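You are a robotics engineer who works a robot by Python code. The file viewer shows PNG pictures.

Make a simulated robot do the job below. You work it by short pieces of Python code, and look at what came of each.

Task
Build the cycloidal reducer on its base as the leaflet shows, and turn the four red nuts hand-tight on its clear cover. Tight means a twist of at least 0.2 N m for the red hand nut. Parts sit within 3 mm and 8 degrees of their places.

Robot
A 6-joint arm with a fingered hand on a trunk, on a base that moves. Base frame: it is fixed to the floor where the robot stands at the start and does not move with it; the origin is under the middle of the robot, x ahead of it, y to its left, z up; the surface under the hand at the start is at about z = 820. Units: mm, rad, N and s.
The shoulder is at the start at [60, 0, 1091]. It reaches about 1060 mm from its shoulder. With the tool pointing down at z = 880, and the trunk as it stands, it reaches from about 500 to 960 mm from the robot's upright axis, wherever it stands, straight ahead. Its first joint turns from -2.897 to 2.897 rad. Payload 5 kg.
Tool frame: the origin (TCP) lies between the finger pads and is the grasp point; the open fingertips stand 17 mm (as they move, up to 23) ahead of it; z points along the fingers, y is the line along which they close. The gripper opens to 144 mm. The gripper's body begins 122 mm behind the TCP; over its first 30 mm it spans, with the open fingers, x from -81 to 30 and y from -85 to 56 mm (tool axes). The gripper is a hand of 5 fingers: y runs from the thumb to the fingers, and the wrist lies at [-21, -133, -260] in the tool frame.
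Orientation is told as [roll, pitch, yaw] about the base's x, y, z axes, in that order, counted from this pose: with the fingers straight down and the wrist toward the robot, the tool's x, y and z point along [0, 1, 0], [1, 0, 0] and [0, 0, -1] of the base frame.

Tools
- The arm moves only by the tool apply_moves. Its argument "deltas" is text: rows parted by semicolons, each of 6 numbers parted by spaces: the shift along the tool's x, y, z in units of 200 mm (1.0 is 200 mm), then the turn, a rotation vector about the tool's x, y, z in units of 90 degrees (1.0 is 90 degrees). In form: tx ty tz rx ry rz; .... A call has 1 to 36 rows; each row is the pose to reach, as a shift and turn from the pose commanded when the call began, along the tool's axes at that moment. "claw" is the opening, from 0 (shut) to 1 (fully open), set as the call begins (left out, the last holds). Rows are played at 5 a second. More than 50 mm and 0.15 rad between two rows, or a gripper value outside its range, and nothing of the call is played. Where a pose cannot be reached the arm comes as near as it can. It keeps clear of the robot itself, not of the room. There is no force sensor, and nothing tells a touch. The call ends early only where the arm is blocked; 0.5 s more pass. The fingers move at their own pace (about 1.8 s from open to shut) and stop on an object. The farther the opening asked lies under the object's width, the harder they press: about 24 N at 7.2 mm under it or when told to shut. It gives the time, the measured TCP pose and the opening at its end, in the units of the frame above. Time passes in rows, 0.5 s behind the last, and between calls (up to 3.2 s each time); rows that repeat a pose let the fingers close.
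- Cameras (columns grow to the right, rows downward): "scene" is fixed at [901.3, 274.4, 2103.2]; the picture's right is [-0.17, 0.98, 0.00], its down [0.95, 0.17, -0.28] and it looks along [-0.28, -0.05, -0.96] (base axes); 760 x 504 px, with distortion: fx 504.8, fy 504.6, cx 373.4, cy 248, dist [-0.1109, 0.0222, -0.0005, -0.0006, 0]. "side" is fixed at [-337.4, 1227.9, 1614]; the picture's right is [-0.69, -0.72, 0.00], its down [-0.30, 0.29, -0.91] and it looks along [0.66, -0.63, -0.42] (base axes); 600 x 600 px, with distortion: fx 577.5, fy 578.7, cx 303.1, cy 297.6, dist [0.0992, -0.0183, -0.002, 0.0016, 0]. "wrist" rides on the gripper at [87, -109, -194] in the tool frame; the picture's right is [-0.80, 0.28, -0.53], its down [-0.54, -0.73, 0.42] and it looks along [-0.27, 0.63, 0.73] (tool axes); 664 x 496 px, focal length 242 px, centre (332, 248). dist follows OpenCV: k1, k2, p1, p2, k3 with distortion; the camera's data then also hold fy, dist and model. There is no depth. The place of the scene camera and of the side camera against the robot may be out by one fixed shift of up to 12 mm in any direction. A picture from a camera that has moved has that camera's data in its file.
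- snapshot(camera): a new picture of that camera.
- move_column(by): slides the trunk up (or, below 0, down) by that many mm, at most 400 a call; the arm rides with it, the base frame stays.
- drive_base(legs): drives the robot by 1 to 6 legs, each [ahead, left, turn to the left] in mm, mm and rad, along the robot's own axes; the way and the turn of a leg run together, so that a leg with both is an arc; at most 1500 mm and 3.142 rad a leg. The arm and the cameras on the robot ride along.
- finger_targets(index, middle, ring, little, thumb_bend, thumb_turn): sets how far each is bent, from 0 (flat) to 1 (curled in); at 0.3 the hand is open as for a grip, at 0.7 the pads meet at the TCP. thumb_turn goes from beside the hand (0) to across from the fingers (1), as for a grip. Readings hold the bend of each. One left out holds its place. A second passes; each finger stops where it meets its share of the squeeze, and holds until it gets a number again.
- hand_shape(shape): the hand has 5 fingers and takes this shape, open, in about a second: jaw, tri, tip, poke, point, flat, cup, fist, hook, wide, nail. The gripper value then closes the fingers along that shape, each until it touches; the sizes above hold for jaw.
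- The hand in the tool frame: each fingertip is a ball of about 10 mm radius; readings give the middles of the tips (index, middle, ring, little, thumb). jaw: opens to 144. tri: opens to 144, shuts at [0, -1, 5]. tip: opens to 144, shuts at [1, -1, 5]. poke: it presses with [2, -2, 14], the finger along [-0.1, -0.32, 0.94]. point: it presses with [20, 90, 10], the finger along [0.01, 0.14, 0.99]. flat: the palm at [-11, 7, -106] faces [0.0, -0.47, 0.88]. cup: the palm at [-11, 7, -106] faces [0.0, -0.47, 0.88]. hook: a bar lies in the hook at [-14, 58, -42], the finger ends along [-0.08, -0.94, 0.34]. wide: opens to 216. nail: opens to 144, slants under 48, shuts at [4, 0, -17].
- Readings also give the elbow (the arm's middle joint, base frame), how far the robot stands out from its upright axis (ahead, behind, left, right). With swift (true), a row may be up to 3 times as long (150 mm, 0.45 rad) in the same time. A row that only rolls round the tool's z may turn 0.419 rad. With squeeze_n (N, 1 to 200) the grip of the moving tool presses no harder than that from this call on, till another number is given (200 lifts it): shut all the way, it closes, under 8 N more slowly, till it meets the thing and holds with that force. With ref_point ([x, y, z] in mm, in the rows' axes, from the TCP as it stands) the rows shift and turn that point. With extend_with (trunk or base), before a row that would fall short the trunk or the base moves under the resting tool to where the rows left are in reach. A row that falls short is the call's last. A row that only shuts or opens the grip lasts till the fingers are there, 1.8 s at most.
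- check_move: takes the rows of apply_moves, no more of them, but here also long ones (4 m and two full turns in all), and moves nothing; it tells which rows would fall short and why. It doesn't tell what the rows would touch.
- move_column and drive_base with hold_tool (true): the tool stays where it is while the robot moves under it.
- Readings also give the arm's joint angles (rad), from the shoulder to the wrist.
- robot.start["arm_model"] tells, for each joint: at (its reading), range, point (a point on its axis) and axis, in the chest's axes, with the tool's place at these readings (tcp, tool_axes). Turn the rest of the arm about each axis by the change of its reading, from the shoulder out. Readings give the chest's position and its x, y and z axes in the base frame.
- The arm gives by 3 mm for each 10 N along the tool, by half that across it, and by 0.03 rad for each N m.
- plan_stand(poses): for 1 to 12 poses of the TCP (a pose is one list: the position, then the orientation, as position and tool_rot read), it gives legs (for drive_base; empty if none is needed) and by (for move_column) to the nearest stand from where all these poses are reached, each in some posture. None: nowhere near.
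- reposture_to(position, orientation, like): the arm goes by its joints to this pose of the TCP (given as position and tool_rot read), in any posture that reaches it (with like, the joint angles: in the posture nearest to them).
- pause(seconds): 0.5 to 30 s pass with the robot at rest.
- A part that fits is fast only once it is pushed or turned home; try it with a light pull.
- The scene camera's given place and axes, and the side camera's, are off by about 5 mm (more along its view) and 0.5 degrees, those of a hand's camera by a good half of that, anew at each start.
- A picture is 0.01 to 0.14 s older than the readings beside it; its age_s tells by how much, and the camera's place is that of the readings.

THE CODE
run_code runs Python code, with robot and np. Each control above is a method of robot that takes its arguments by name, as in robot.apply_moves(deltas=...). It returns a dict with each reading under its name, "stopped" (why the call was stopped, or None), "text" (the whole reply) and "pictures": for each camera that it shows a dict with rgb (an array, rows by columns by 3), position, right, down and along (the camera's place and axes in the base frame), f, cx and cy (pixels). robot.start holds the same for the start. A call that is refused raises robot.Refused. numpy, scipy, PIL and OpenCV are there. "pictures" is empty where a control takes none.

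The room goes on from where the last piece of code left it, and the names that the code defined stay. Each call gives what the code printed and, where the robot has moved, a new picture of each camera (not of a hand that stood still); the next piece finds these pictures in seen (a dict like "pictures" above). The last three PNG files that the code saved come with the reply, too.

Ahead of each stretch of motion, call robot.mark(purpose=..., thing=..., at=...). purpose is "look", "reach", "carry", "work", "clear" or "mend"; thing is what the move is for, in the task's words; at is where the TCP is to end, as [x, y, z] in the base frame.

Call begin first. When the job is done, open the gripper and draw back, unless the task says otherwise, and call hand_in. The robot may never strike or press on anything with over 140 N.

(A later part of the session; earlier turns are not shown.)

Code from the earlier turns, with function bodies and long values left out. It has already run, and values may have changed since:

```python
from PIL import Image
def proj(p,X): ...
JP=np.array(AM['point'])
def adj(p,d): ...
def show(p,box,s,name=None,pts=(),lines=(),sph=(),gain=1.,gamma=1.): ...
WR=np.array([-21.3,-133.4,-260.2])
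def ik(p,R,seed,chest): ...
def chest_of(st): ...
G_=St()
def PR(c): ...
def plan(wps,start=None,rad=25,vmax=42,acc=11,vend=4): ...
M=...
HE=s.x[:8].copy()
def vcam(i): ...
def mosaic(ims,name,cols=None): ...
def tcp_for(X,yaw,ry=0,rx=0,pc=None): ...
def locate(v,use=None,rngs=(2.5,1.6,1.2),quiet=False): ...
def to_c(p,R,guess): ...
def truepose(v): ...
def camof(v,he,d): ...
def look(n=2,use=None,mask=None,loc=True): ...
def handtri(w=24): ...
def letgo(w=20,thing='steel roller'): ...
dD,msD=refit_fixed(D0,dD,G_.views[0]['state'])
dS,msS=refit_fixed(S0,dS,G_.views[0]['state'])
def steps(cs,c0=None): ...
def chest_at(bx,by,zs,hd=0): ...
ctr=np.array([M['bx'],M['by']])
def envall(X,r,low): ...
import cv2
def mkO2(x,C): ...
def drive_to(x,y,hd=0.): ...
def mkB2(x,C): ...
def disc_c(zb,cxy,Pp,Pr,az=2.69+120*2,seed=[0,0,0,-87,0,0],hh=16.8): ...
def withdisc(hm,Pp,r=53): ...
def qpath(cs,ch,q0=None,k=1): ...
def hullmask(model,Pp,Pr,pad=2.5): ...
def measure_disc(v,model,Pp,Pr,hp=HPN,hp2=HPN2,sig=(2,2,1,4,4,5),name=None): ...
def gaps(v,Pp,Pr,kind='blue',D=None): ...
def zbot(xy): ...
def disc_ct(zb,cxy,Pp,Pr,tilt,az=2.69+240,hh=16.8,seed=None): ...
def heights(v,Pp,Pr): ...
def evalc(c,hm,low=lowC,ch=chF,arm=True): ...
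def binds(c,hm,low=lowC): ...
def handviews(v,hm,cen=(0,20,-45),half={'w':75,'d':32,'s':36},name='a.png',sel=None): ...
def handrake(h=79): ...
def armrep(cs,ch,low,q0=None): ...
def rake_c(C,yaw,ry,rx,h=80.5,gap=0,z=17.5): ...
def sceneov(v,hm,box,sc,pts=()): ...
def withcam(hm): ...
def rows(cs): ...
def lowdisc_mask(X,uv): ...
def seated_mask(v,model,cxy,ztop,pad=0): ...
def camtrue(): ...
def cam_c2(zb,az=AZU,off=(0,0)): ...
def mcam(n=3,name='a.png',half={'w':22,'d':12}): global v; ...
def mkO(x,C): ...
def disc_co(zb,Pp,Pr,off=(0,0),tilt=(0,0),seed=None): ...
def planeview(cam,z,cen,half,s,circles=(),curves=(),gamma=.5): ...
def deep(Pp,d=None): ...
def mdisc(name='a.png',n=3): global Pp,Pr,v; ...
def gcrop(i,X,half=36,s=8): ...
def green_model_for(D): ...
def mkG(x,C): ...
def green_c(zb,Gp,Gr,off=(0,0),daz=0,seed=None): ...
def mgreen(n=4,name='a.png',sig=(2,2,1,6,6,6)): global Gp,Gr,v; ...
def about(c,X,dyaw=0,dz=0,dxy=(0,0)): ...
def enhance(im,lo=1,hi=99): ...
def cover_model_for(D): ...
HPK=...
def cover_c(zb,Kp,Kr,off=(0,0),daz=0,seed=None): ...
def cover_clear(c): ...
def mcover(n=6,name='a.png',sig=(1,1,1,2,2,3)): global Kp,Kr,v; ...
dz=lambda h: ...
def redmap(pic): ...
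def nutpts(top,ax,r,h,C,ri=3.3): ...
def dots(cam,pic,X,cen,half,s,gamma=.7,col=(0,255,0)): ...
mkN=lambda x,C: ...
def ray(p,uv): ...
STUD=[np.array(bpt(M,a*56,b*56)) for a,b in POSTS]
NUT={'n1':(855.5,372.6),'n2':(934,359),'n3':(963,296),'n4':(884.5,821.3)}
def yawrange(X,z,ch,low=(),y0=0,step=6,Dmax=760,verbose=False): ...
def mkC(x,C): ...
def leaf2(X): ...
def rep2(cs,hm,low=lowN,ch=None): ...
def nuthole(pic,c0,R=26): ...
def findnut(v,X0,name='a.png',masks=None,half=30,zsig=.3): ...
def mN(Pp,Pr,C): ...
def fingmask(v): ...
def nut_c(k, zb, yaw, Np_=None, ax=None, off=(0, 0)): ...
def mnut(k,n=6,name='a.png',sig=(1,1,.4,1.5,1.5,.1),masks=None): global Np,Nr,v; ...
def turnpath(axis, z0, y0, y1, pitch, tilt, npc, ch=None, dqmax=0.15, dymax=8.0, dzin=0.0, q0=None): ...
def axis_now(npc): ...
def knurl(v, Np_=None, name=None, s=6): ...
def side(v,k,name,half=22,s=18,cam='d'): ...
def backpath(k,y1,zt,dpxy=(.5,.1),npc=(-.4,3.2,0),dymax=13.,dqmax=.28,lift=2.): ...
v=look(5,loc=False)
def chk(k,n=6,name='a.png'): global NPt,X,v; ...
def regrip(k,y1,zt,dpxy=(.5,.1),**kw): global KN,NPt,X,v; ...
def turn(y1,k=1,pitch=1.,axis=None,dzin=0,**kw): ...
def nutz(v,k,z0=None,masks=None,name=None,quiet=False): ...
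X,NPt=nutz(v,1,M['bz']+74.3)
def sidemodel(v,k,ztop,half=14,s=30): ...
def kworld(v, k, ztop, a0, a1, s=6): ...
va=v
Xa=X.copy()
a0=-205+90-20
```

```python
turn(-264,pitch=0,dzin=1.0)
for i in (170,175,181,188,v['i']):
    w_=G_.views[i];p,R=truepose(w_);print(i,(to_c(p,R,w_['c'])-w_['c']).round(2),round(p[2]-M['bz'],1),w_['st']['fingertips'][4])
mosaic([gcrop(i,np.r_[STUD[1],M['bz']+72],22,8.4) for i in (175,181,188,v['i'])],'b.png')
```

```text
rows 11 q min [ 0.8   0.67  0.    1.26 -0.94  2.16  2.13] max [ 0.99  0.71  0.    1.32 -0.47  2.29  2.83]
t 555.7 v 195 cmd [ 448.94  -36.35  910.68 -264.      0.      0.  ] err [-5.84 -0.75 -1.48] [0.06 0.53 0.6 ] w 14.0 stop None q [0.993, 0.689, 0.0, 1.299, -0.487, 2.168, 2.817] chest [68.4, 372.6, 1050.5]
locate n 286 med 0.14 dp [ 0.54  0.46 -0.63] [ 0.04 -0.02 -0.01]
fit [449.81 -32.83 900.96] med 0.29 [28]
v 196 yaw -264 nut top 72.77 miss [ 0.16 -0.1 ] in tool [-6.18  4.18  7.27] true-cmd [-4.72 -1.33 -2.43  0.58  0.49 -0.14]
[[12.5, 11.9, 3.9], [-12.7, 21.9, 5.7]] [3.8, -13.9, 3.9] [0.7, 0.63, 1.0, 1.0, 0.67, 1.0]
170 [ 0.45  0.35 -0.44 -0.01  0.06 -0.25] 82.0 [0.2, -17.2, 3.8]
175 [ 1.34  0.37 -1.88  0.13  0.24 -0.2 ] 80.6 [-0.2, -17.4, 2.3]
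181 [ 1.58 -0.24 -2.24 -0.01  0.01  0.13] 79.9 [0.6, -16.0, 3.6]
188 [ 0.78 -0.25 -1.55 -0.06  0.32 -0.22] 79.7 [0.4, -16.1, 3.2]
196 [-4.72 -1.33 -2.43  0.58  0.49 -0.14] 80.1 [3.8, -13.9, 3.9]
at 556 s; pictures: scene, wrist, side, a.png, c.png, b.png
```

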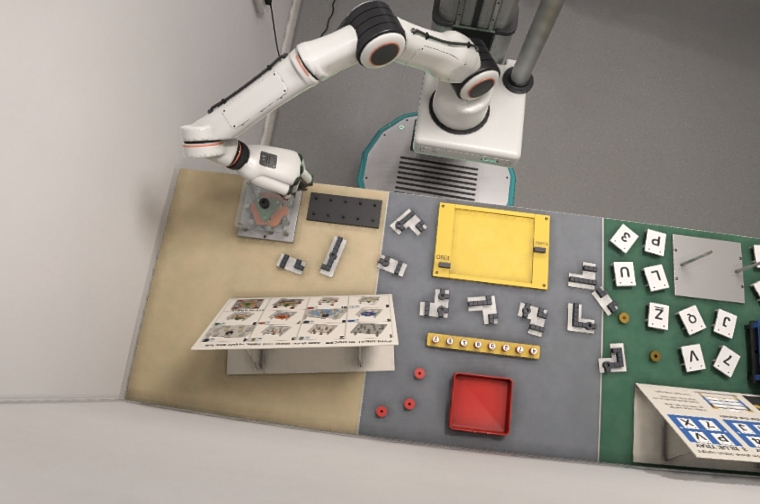

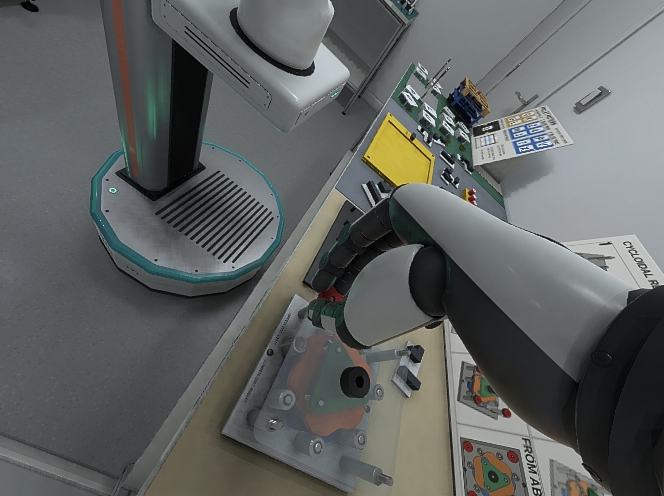

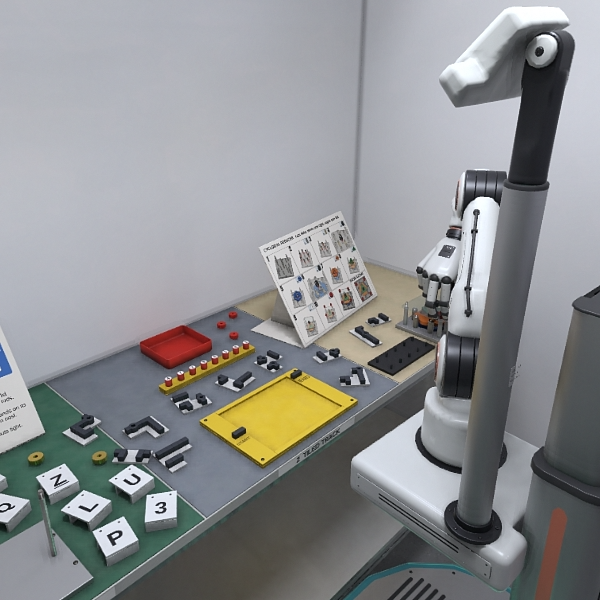

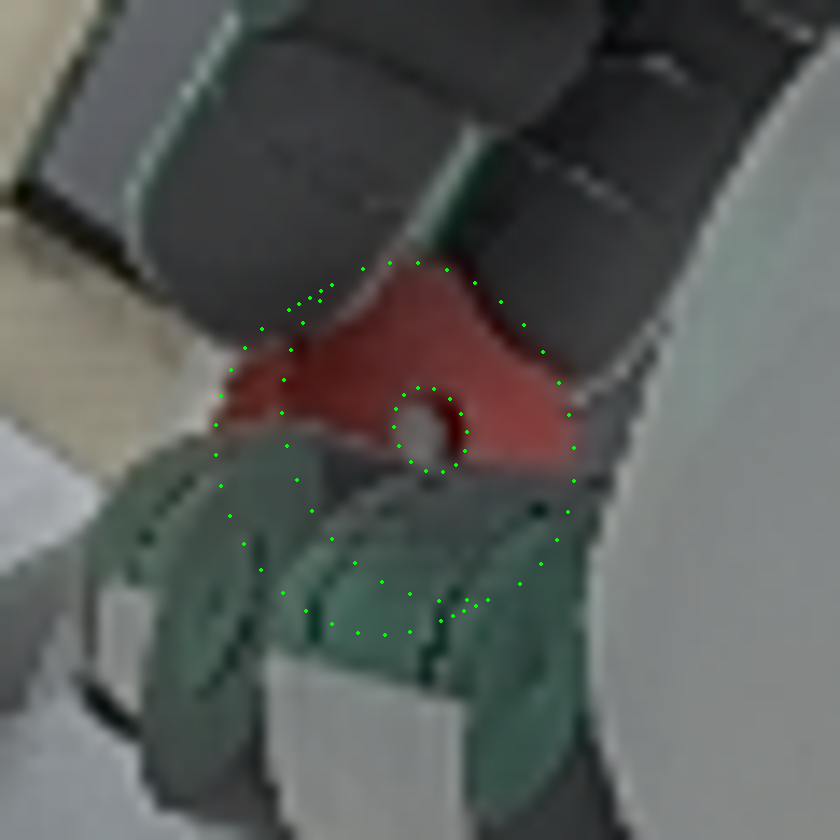

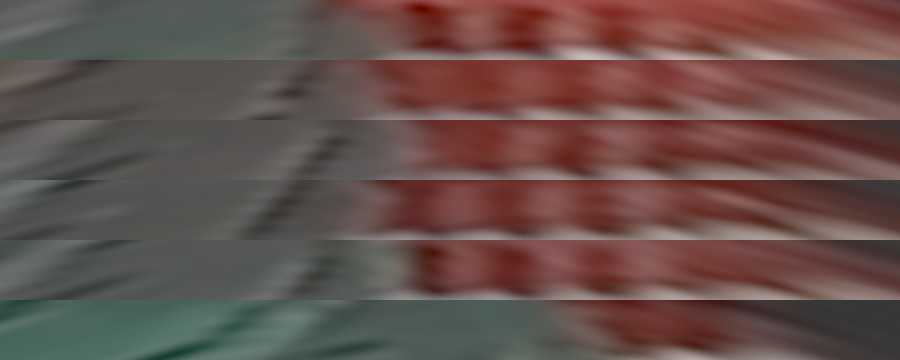

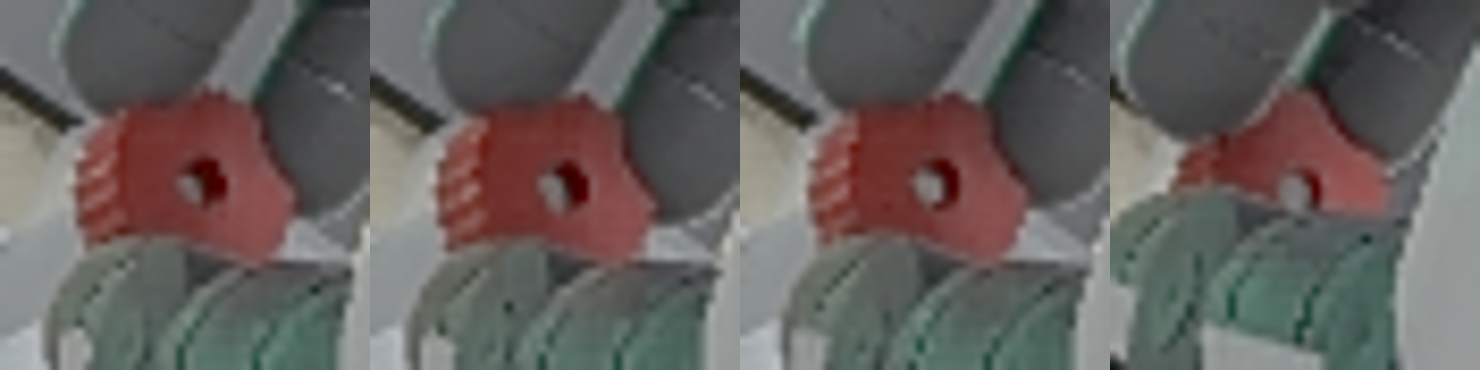

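```python
regrip(1,-88,908.3,dpxy=(.2,0),lift=3.5)
print('free yaw errors',[round((to_c(*truepose(w_),w_['c'])-w_['c'])[3],2) for w_ in G_.views[-3:]])
```

```text
t 557.2 v 196 cmd [ 448.94  -36.35  910.68 -264.      0.      0.  ] err [ 1.56 -0.05 -0.48] [0.04 0.18 0.03] w 39.3 stop None q [0.991, 0.689, 0.0, 1.295, -0.473, 2.166, 2.827] chest [70.1, 372.5, 1050.9]
locate n 302 med 0.15 dp [ 0.7   0.39 -0.14] [ 0.06 -0.05  0.01]
fit [449.8  -32.4  900.62] med 0.33 [58]
v 197 yaw -264 nut top 72.93 miss [-0.04  0.03] in tool [0.64 3.99 8.13] true-cmd [ 1.75 -0.26 -1.46  0.03  0.09 -0.15]
rows 17 q min [ 0.64  0.07  0.    1.27 -1.11  0.72  1.34] max [ 0.98  0.7   0.    2.19 -0.5   2.28  2.78]
t 561.2 v 197 cmd [449.75 -29.51 908.3  -88.     0.     0.  ] err [ 0.05  0.31 -1.2 ] [-0.28 -0.18 -0.06] w 39.8 stop None q [0.744, 0.058, 0.0, 2.213, -1.082, 0.668, 1.333] chest [69.4, 374.0, 1051.7]
locate n 293 med 0.11 dp [-0.09 -0.28  1.1 ] [ 0.01 -0.    0.05]
fit [449.56 -33.09 900.89] med 0.3 [62]
v 198 yaw -88 nut top 73.22 miss [ 0.11 -0.07] in tool [-0.86  3.81  7.  ] true-cmd [ 0.72  0.58  0.08  0.01  0.21 -0.23]
t 563.1 v 198 cmd [449.75 -29.51 908.3  -88.     0.     0.  ] err [-0.65  2.11 -1.7 ] [-0.17 -0.18 -0.06] w 20.5 stop None q [0.744, 0.056, 0.0, 2.217, -1.08, 0.667, 1.335] chest [69.4, 374.3, 1051.6]
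[11.7, 19.5, 4.3] [0.6, -15.3, 3.0]
locate n 293 med 0.11 dp [0.59 0.02 0.48] [ 0.01 -0.05  0.07]
fit [449.62 -32.83 901.54] med 0.39 [36]
v 199 yaw -88 nut top 73.52 miss [ 0.03 -0.02] in tool [-0.29  5.33  5.77] true-cmd [ 0.02  2.12 -0.85 -0.02  0.24 -0.13]
[[11.7, 19.5, 4.3], [-14.5, 20.0, 4.8]] [0.6, -15.3, 3.0] [0.66, 0.65, 0.99, 1.0, 0.66, 1.0]
free yaw errors [np.float64(0.03), np.float64(0.01), np.float64(-0.02)]
at 563 s; pictures: scene, wrist, side, b.png, a.png, c.png
```

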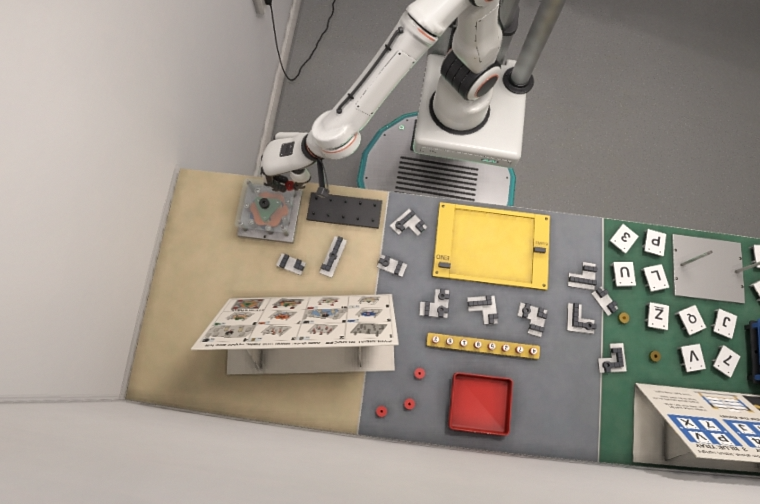

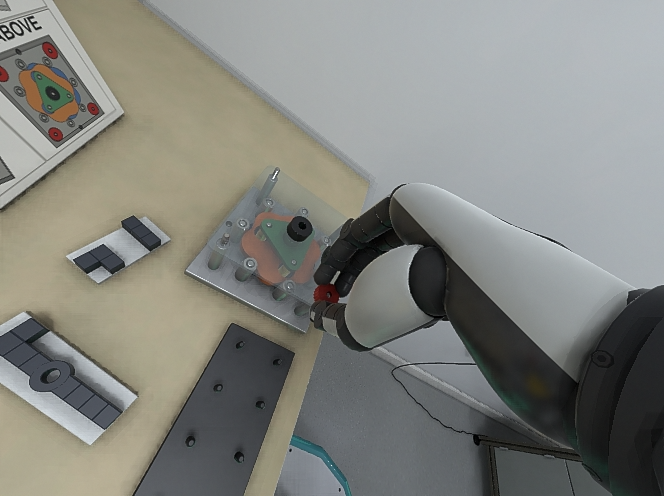

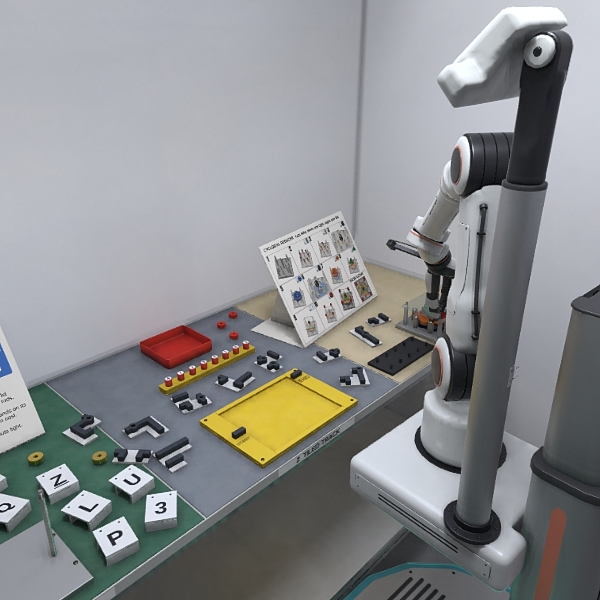

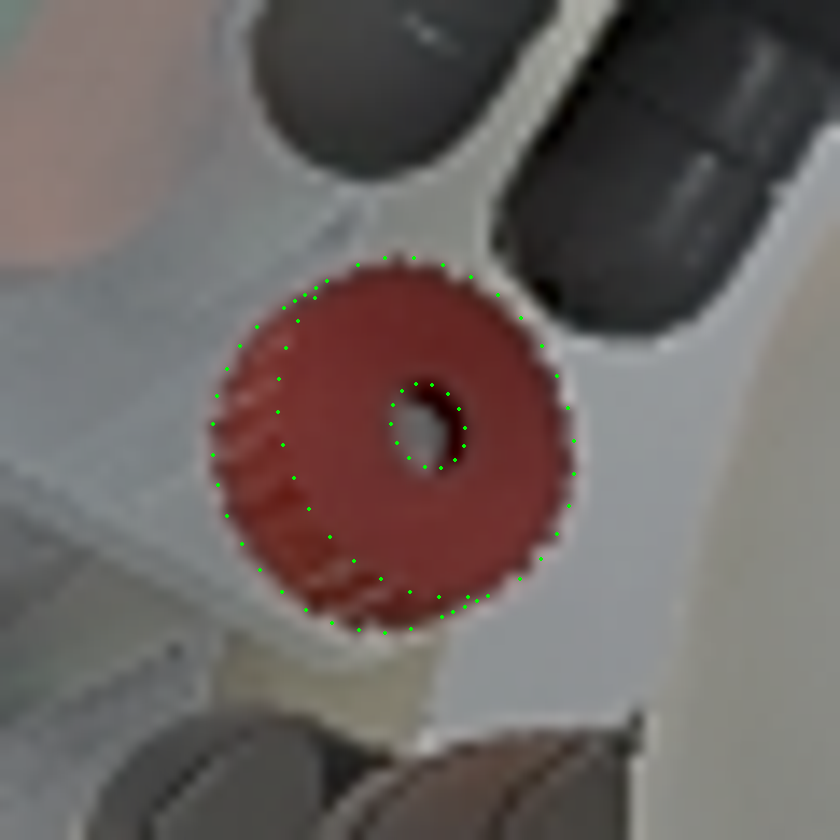

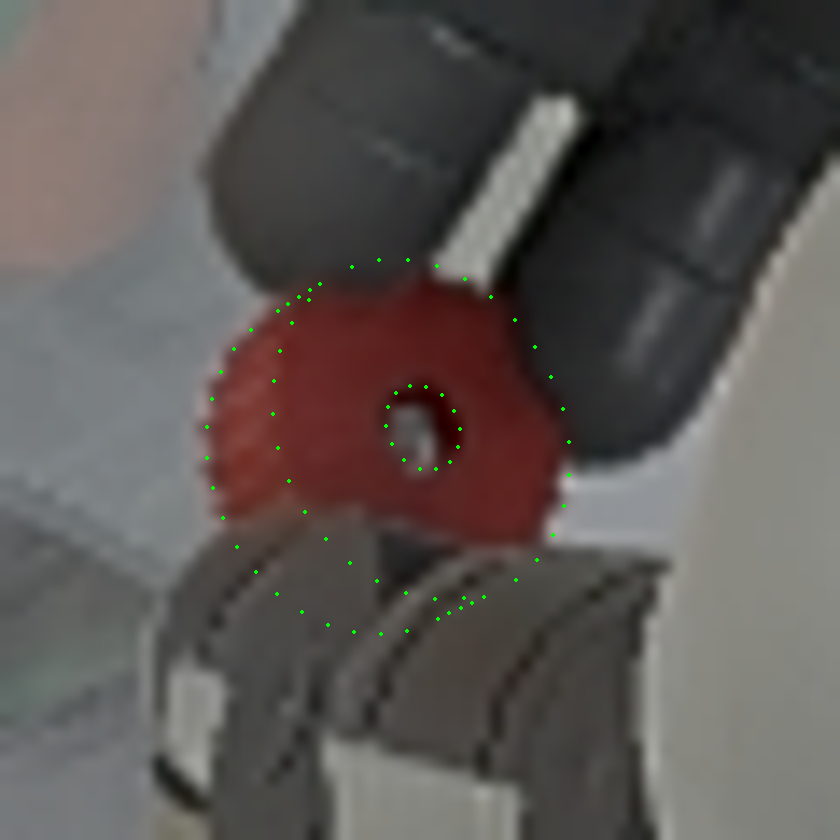

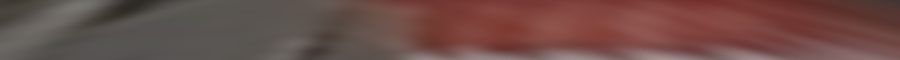

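```python
def twist(v,k,free=(.4,.3)):
    p,R=truepose(v);d=to_c(p,R,v['c'])-v['c'];F=-(d[:2]-free)/.18;r_=(p[:2]-STUD[k])/1000
    t=np.radians(d[3])/.03;m=r_[0]*F[1]-r_[1]*F[0];print('lag %.2f deg -> %.2f Nm at TCP, side force'%(d[3],t),F.round(),'net clockwise twist on the nut %.2f'%(t-m));return t-m
NPC=np.array([-.4,4.2,6.3]);va=v;Xa=X.copy()
turn(-98,pitch=0,axis=STUD[1]-[.3,.1]);twist(v,1)
a0=-93+90-20
mosaic([kworld(va,1,Xa[2],a0,a0+130),kworld(v,1,X[2],a0,a0+130)],'b.png',1)
```

```text
rows 4 q min [ 0.7   0.06  0.    2.16 -1.11  0.67  1.32] max [ 0.74  0.1   0.    2.21 -1.07  0.83  1.44]
t 564.4 v 199 cmd [450.34 -28.72 908.3  -98.     0.     0.  ] err [ 1.26  1.22 -1.6 ] [-0.21  0.15  0.08] w 18.9 stop None q [0.698, 0.101, 0.0, 2.161, -1.114, 0.836, 1.443] chest [69.7, 374.1, 1051.6]
locate n 318 med 0.13 dp [-0.37  0.08  0.6 ] [ 0.01 -0.06 -0.  ]
fit [449.59 -32.82 901.38] med 0.39 [34]
v 200 yaw -98 nut top 73.37 miss [ 0.01 -0.01] in tool [-0.8   5.35  6.29] true-cmd [ 0.88  1.19 -0.49  0.04 -0.08 -0.17]
[[12.3, 19.7, 4.3], [-11.3, 21.1, 5.7]] [-1.5, -15.1, 4.0] [0.66, 0.64, 1.0, 1.0, 0.67, 1.0]
lag 0.04 deg -> 0.02 Nm at TCP, side force [-3. -5.] net clockwise twist on the nut 0.02
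at 564 s; pictures: scene, wrist, side, a.png, c.png, b.png
```

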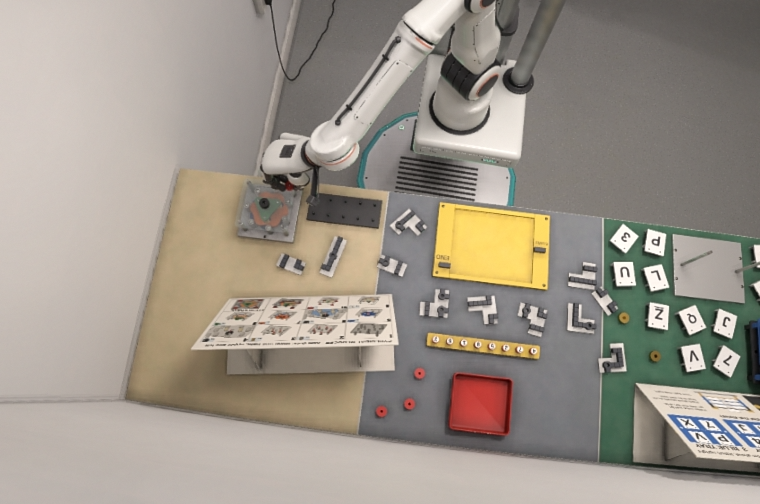

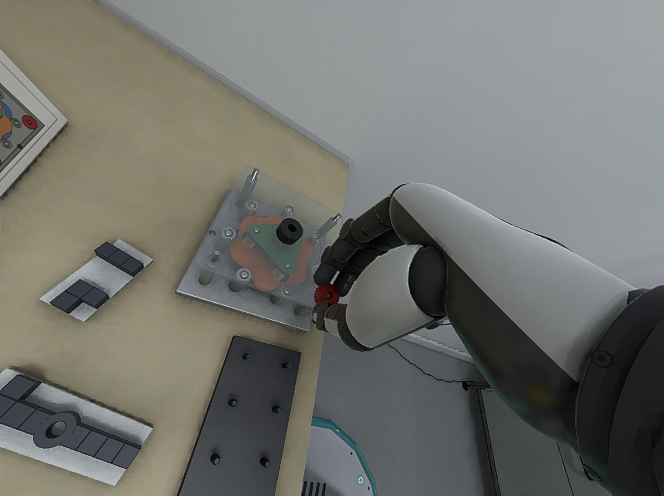

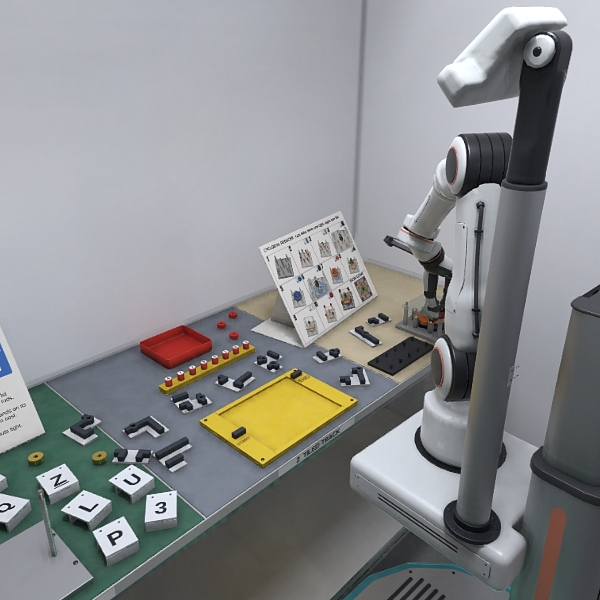

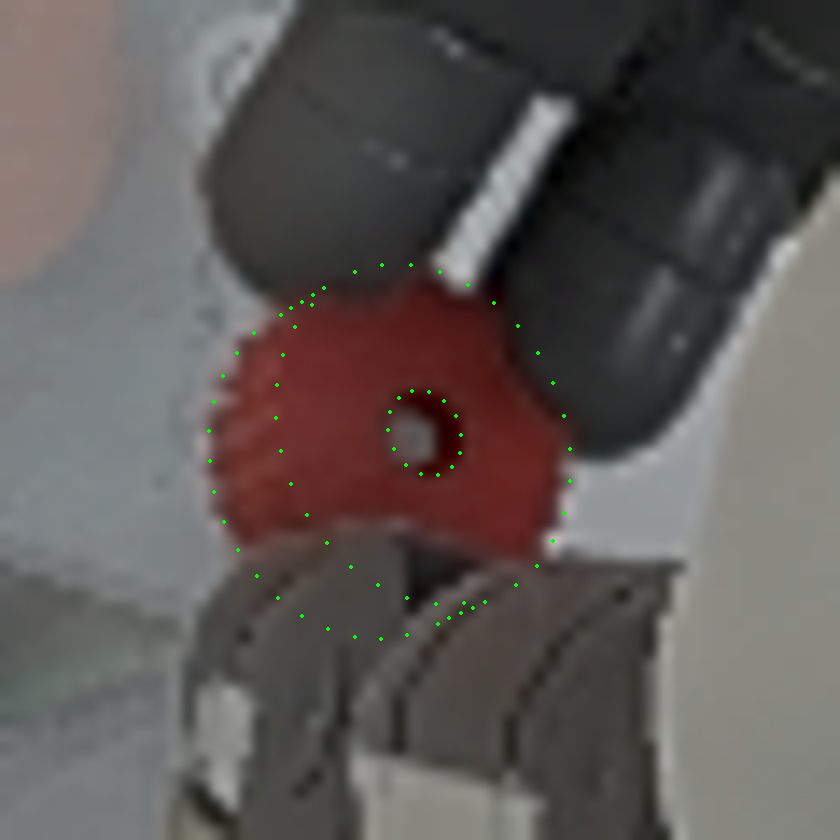

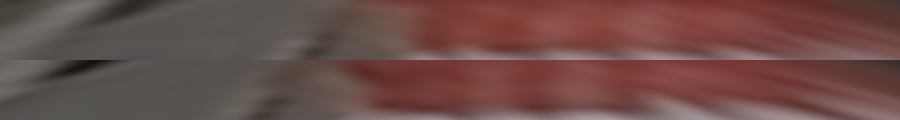

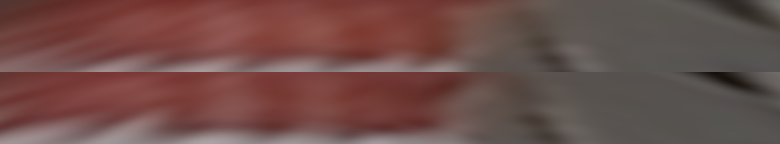

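```python
vb=v;Xb_=X.copy()
turn(-108,pitch=0);twist(v,1)
mosaic([kworld(va,1,Xa[2],a0,a0+130),kworld(vb,1,Xb_[2],a0,a0+130),kworld(v,1,X[2],a0,a0+130)],'b.png',1)
```

```text
rows 4 q min [ 0.67  0.1   0.    2.1  -1.12  0.83  1.44] max [ 0.7   0.15  0.    2.16 -1.11  0.99  1.53]
t 565.7 v 200 cmd [ 451.04  -28.95  908.3  -108.      0.      0.  ] err [ 1.96 -0.35 -1.8 ] [-0.49  0.16  0.63] w 18.3 stop None q [0.665, 0.147, 0.0, 2.105, -1.127, 0.983, 1.534] chest [69.9, 374.0, 1051.6]
locate n 313 med 0.13 dp [-0.17  0.58  0.42] [ 0.03 -0.02  0.01]
fit [449.62 -32.69 901.18] med 0.23 [35]
v 201 yaw -108 nut top 73.03 miss [-0.03  0.04] in tool [-1.33  5.33  6.59] true-cmd [ 1.46  1.01 -0.55  0.59  0.04 -0.4 ]
[[12.3, 19.7, 4.3], [-11.3, 21.1, 5.7]] [-2.9, -14.9, 3.1] [0.67, 0.64, 1.0, 1.0, 0.67, 1.0]
lag 0.59 deg -> 0.34 Nm at TCP, side force [-6. -4.] net clockwise twist on the nut 0.33
at 566 s; pictures: scene, wrist, side, a.png, c.png, b.png
```

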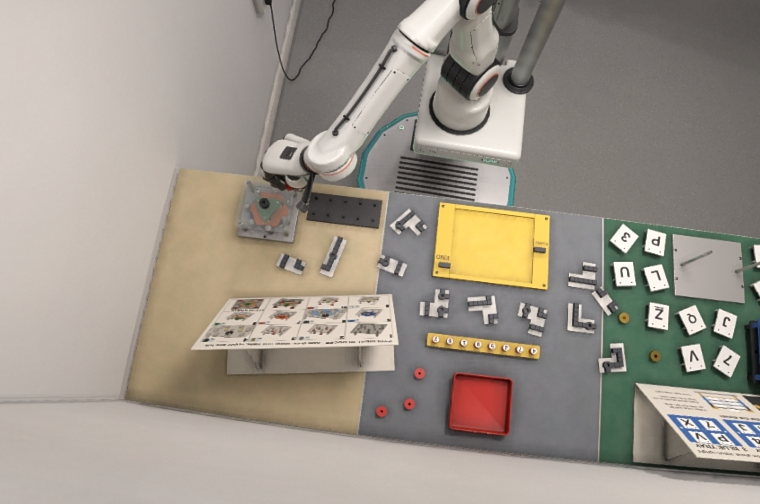

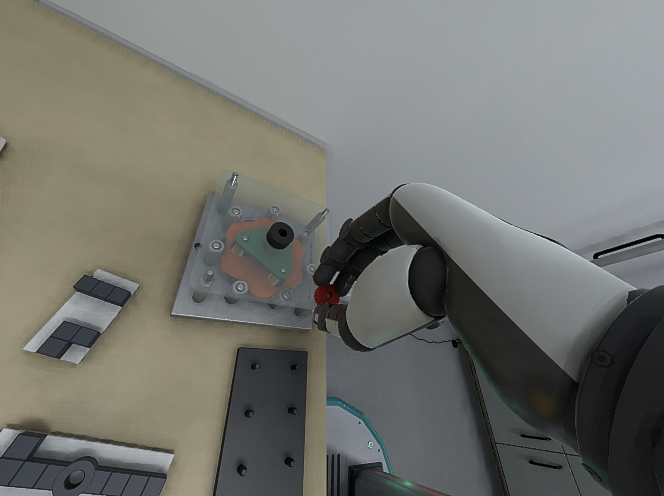

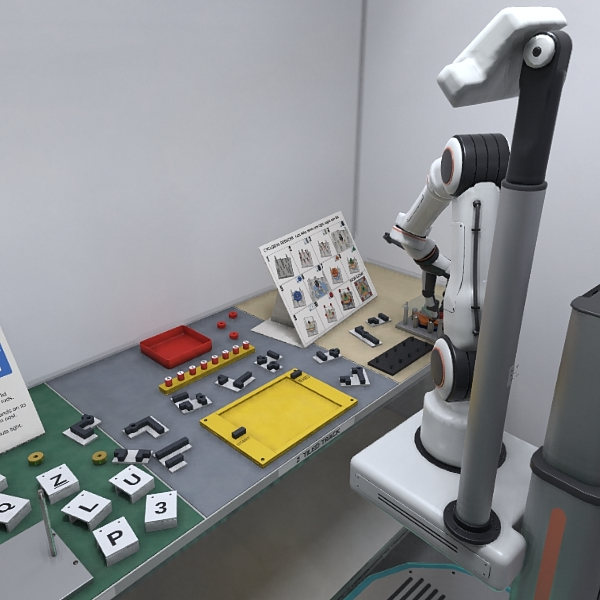

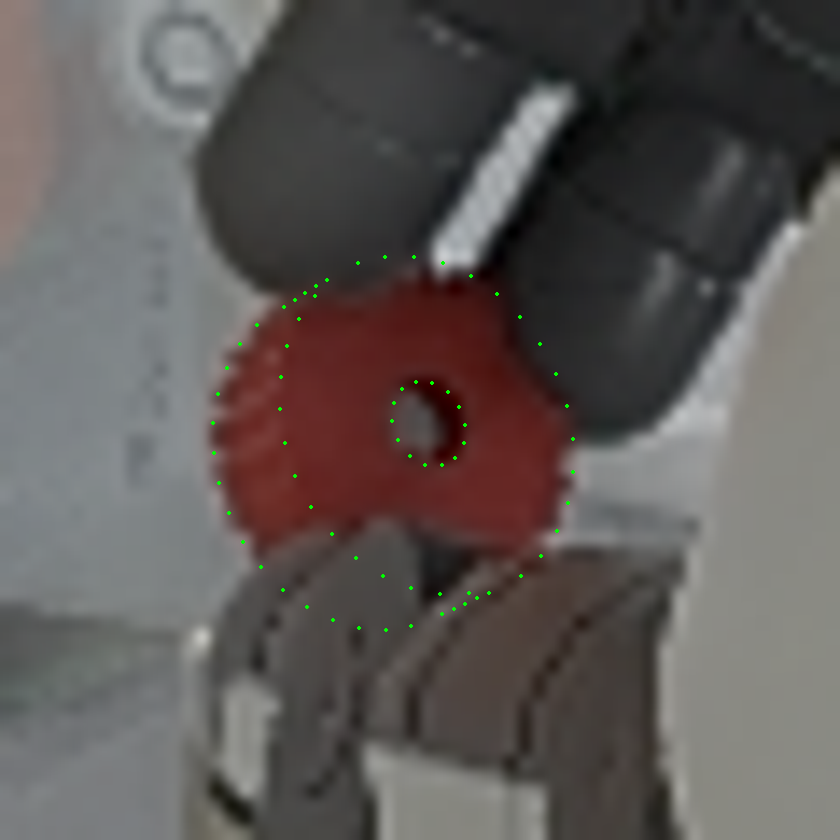

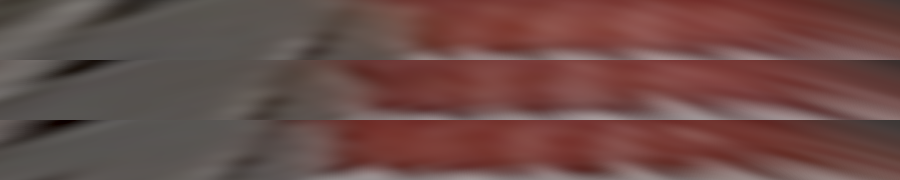

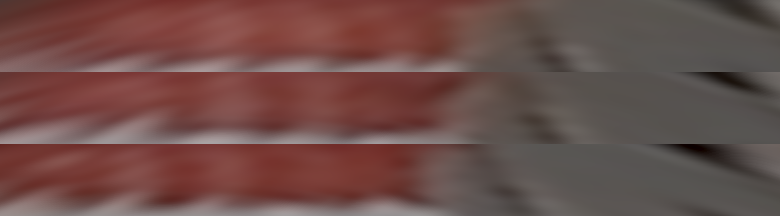

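```python
vc=v;Xc_=X.copy()
turn(-114,pitch=0);twist(v,1)
mosaic([kworld(va,1,Xa[2],a0,a0+130),kworld(vb,1,Xb_[2],a0,a0+130),kworld(vc,1,Xc_[2],a0,a0+130),kworld(v,1,X[2],a0,a0+130)],'b.png',1)
```

```text
rows 3 q min [ 0.65  0.15  0.    2.06 -1.12  0.99  1.53] max [ 0.67  0.18  0.    2.1  -1.12  1.08  1.57]
t 566.5 v 201 cmd [ 451.44  -29.15  908.3  -114.      0.      0.  ] err [ 1.26  0.45 -1.1 ] [-0.25 -0.14  1.13] w 17.7 stop None q [0.653, 0.176, 0.0, 2.066, -1.122, 1.061, 1.573] chest [69.9, 374.0, 1051.7]
locate n 305 med 0.13 dp [0.05 0.68 0.32] [0.05 0.02 0.13]
fit [449.44 -32.53 901.25] med 0.42 [35]
v 202 yaw -114 nut top 73.21 miss [-0.14  0.24] in tool [-1.8   5.57  6.47] true-cmd [ 1.89  1.13 -0.45  1.22  0.19 -0.16]
[[13.0, 19.5, 3.2], [-12.8, 21.0, 5.1]] [-3.9, -15.8, 2.7] [0.66, 0.64, 1.0, 1.0, 0.67, 1.0]
lag 1.22 deg -> 0.71 Nm at TCP, side force [-8. -5.] net clockwise twist on the nut 0.69
at 567 s; pictures: scene, wrist, side, a.png, c.png, b.png
```

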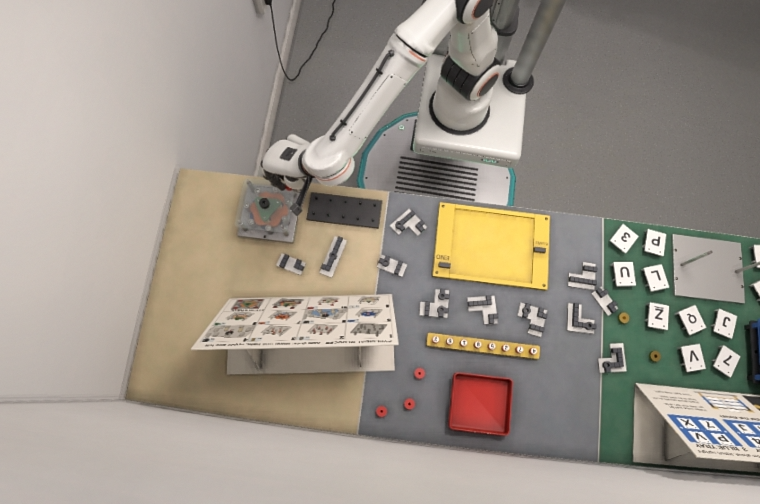

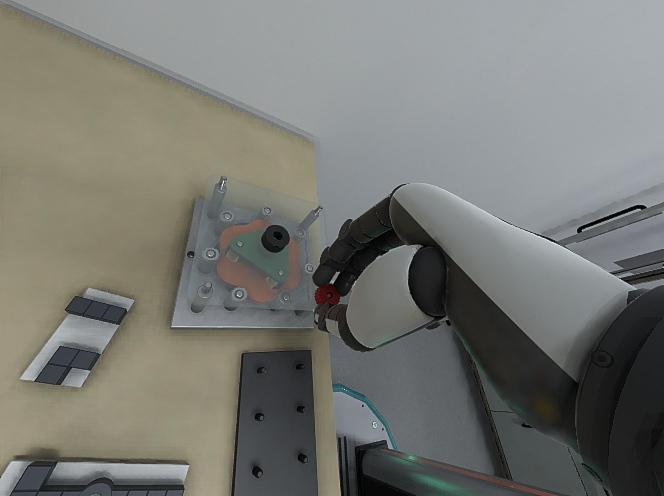

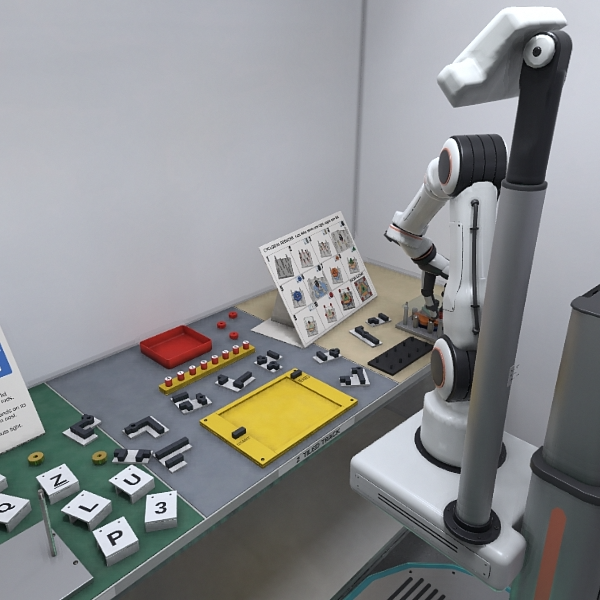

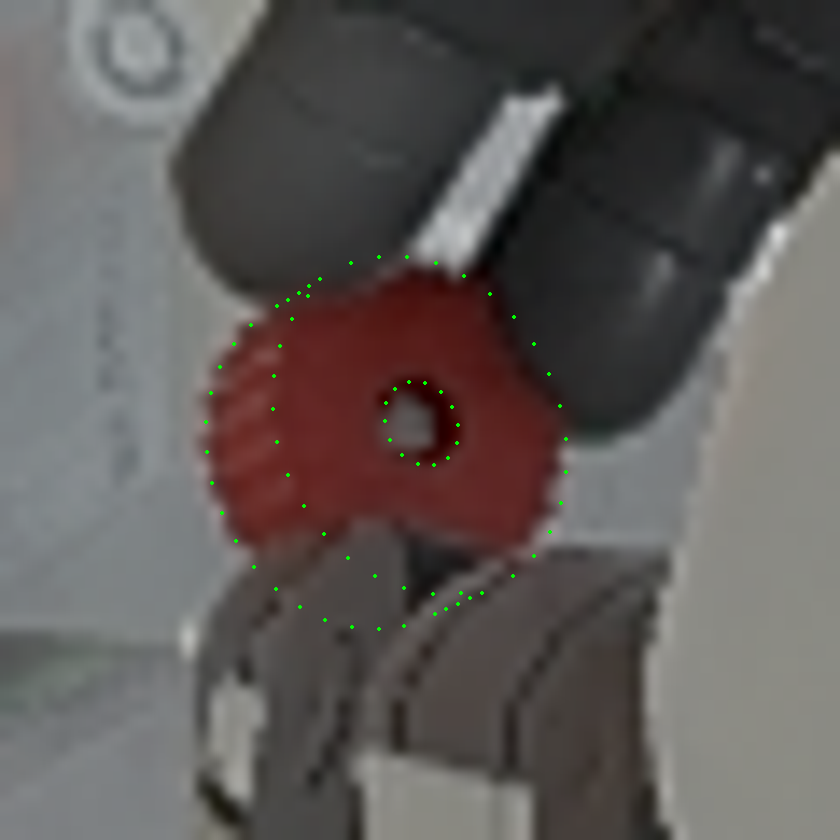

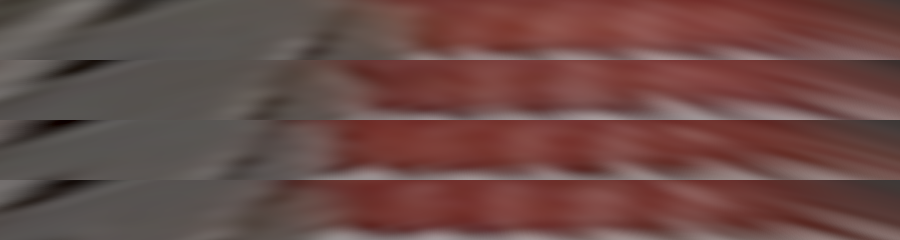

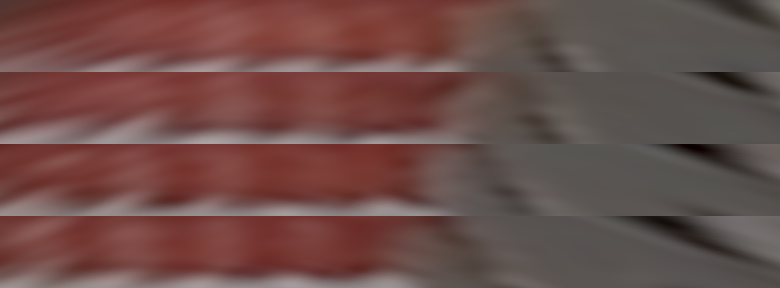

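```python
letgo(40,'red nut')
v=look(5,loc=False);v['mask']=[HPK];locate(v);X,NPt=nutz(v,1,masks=[HPK]);twist(v,1)
a0=-100+90-20;mosaic([kworld(G_.views[198],1,Xa[2]-.3,a0,a0+150),kworld(v,1,X[2],a0,a0+150)],'b.png',1)
def q6min(s,ch):
    az=np.degrees(np.arctan2(s[1]-ch[0][1],s[0]-ch[0][0]));q=np.array([-np.radians(az),.1,0,2.1,.5,.6,-1.]);o=[]
    for y in np.arange(az+20,az-21,-5): q,e=ik(*PR([*s,911,y,0,0]),q,ch);o.append(q[5])
    return round(min(o),2),round(az)
for bx,by,zs in [(76,200,1050),(76,200,1000),(76,230,1020),(76,160,1000),(76,160,960)]:
    ch=chest_at(bx,by,zs);sh=ch[0]+ch[1]@JP[1]
    print((bx,by,zs),[(k,yawrange(STUD[k],911,ch,step=4,Dmax=750),q6min(STUD[k],ch)) for k in (0,2,3)])
    print('   ',{k:[round(np.linalg.norm(PR([*x,838,y,0,0])[0]+PR([*x,838,y,0,0])[1]@WR-sh)) for y in (-60,-45,-30)] for k,x in NUT.items() if k!='n4'})
```

```text
t 568.0 v 202 cmd [ 451.44  -29.15  908.3  -114.      0.      0.  ] err [-0.04  1.05 -0.2 ] [-0.28 -0.06  0.04] w 45.0 stop None q [0.651, 0.18, 0.0, 2.061, -1.122, 1.077, 1.58] chest [69.6, 374.1, 1051.7]
locate n 310 med 0.12 dp [ 0.43 -0.08 -0.13] [ 0.01 -0.02  0.01]
fit [449.5  -32.91 901.01] med 0.31 [59]
v 203 yaw -114 nut top 73.15 miss [ 0.04 -0.08] in tool [-0.83  5.54  6.97] true-cmd [ 1.27  1.11 -0.03  0.05  0.21 -0.23]
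lag 0.05 deg -> 0.03 Nm at TCP, side force [-5. -5.] net clockwise twist on the nut 0.02
(76, 200, 1050) [(0, [87, 'q7', -241, 'q7'], (np.float64(0.26), -25)), (2, [66, 'q7', -262, ''], (np.float64(0.26), -42)), (3, [77, 'q7', -255, ''], (np.float64(0.28), -35))]
    {'n1': [693, 661, 634], 'n2': [760, 729, 703], 'n3': [769, 739, 716]}
(76, 200, 1000) [(0, [83, 'q7', -245, ''], (np.float64(0.42), -25)), (2, [66, 'q7', -262, ''], (np.float64(0.43), -42)), (3, [73, 'q7', -255, ''], (np.float64(0.43), -35))]
    {'n1': [698, 666, 639], 'n2': [765, 734, 709], 'n3': [774, 744, 721]}
(76, 230, 1020) [(0, [80, 'q7', -248, ''], (np.float64(0.36), -28)), (2, [63, 'q7', -265, ''], (np.float64(0.36), -45)), (3, [71, 'q7', -257, ''], (np.float64(0.38), -37))]
    {'n1': [684, 653, 627], 'n2': [753, 722, 698], 'n3': [764, 735, 713]}
(76, 160, 1000) [(0, [87, 'q7', -241, ''], (np.float64(0.43), -21)), (2, [69, 'q7', -259, 'q7'], (np.float64(0.44), -39)), (3, [77, 'q7', -251, ''], (np.float64(0.42), -31))]
    {'n1': [715, 682, 654], 'n2': [780, 748, 721], 'n3': [785, 754, 730]}
(76, 160, 960) [(0, [87, 'q7', -241, ''], (np.float64(0.56), -21)), (2, [69, 'q7', -263, ''], (np.float64(0.58), -39)), (3, [77, 'q7', -251, ''], (np.float64(0.55), -31))]
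    {'n1': [722, 689, 662], 'n2': [786, 754, 728], 'n3': [791, 761, 736]}
at 568 s; pictures: scene, wrist, side, b.png
```

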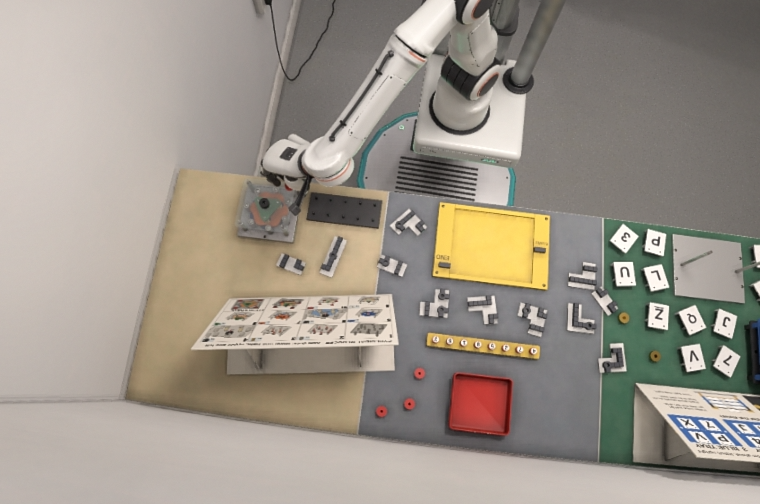

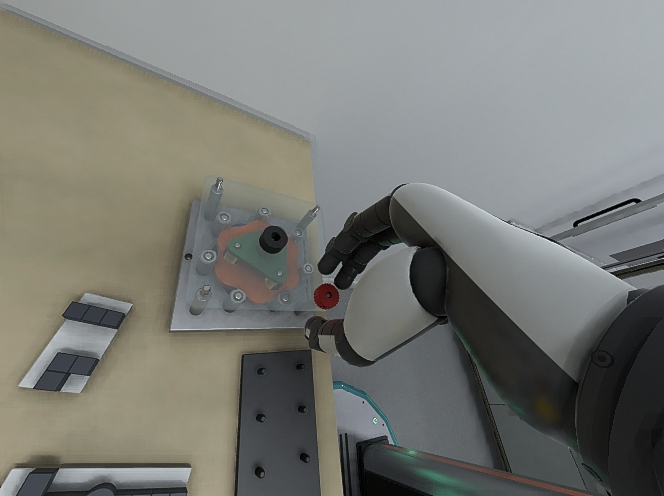

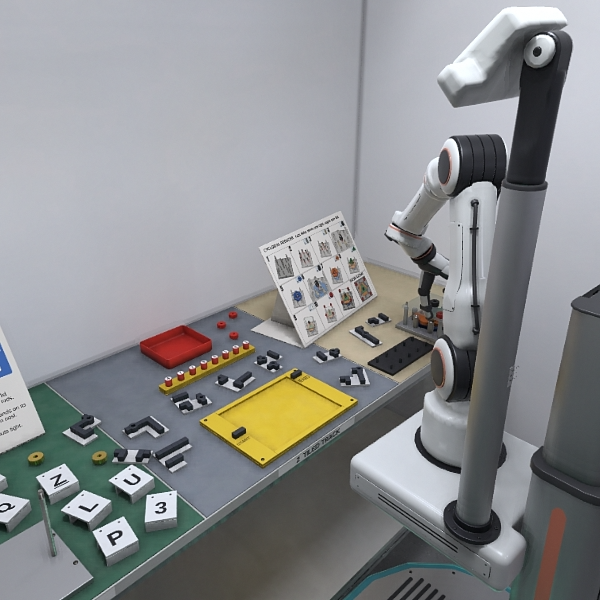

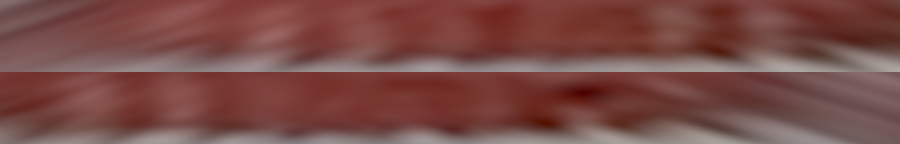

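```python
NUT={'n1':(855.5,372.6),'n2':(933.5,359.4),'n3':(962.5,295.4)}
def nutobs(done=(),skip=()):
    return [(*ctr,98,890),(*ctr,14,903)]+[(*s,14 if k in done else 6,902 if k in done else 899) for k,s in enumerate(STUD)]+[(900,545,112,850)]+[(*x,14,831) for k,x in NUT.items() if k not in skip]
ch=chest_of(G_.st);low=nutobs((1,),('n3',));h38=handtri(40)
for y in (-30,-40,-48,-55,-62):
    for z in (838,880,930):
        c=[*NUT['n3'],z,y,0,1.5];e,D,ea=evalc(c,h38,low,ch);print(y,z,e.round(),round(D),np.round(ea))
```

```text
-30 838 [-10.   4. 556.  75.  23.   4.] 715 -7.0
-30 880 [ 12.   4. 556.  87.  45.  46.] 719 24.0
-30 930 [ 39.   4. 556. 104.  90.  96.] 728 67.0
-40 838 [ 11.   8. 558.  77.  19.   4.] 724 9.0
-40 880 [ 27.   8. 558.  90.  42.  46.] 728 34.0
-40 930 [ 46.   8. 558. 105.  89.  96.] 736 74.0
-48 838 [ 28.  12. 560.  72.  16.   4.] 734 23.0
-48 880 [ 40.  12. 560.  85.  41.  46.] 738 44.0
-48 930 [ 48.  12. 560. 101.  88.  96.] 746 80.0
-55 838 [ 43.  15. 564.  70.  14.   4.] 745 35.0
-55 880 [ 53.  15. 564.  82.  40.  46.] 749 54.0
-55 930 [ 50.  15. 564.  98.  87.  96.] 756 87.0
-62 838 [ 58.  12. 568.  67.  13.   4.] 757 47.0
-62 880 [ 62.  12. 568.  80.  39.  46.] 761 63.0
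-62 930 [ 53.  12. 568.  95.  87.  96.] 768 nan
at 568 s; pictures: none, as the robot has not moved
```

```python
S_=adj(v['s'],dS);D_=adj(v['d'],dD)
wall=lambda y,z:[1060-(y+342)*.0495,y,z]
L=[([wall(y,817) for y in np.linspace(150,900,30)],(0,255,0))]
show(v['s'],(340,380,480,460),9,'a.png',lines=L,pts=[[*x,829.8] for x in NUT.values()]) if False else None
im1=show(dict(S_,rgb=v['s']['rgb']),(340,385,460,455),7,lines=L,pts=[[*x,829.8] for x in NUT.values()])
im2=show(dict(D_,rgb=v['d']['rgb']),(170,280,290,350),7,lines=L,pts=[[*x,829.8] for x in NUT.values()])
mosaic([im1,im2],'a.png')
c=vcam(157+1);show(c,(230,150,350,270),6,'b.png',lines=[([wall(y,817) for y in np.linspace(800,1000,10)],(0,255,0))],gamma=.7)
hv=tcp_for([*NUT['n3'],872],-53,0,1.,pc=np.array([0,2.,0]))
c0=G_.c.copy()
cs=plan([c0+dz(42),[540,200,960,-85,0,0],[680,420,950,-62,0,0],[860,400,925,-53,0,0],[948,305,895,-53,0,1],hv],rad=[30,150,110,80,20],vmax=42,acc=9,vend=3)
print(len(cs),steps(cs).max(0));Q=rep2(cs,handtri(40),low)
print([int(envall(PR(c)[0]+h38[:,:3]@PR(c)[1].T,h38[:,3],low)[0].min()) for c in cs])
```

```text
28 [41.49  0.09]
hand [6, 17, 28, 33, 38, 50, 69, 100, 131, 155, 130, 104, 80, 69, 65, 60, 51, 48, 38, 22, 15, 26, 28, 28, 35, 24, 18, 15]
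D [465, 469, 469, 462, 451, 438, 427, 421, 420, 423, 431, 443, 459, 475, 493, 515, 538, 561, 586, 616, 645, 671, 692, 710, 725, 734, 739, 741]
arm [328, 336, 341, 340, 335, 328, 320, 313, 307, 302, 298, 295, 292, 291, 287, 280, 268, 252, 232, 205, 176, 146, 117, 92, 73, 60, 51, 47]
max dq [0.1  0.1  0.   0.13 0.03 0.03 0.08] min [-0.27 -0.05  0.    0.73 -1.11  1.09  0.84] max [ 0.65  1.07  0.    2.2  -0.92  1.23  1.55]
[240, 247, 251, 247, 237, 225, 211, 197, 178, 155, 130, 104, 80, 69, 65, 60, 51, 48, 38, 22, 15, 26, 28, 28, 38, 45, 48, 46]
at 568 s; pictures: a.png, b.png
```

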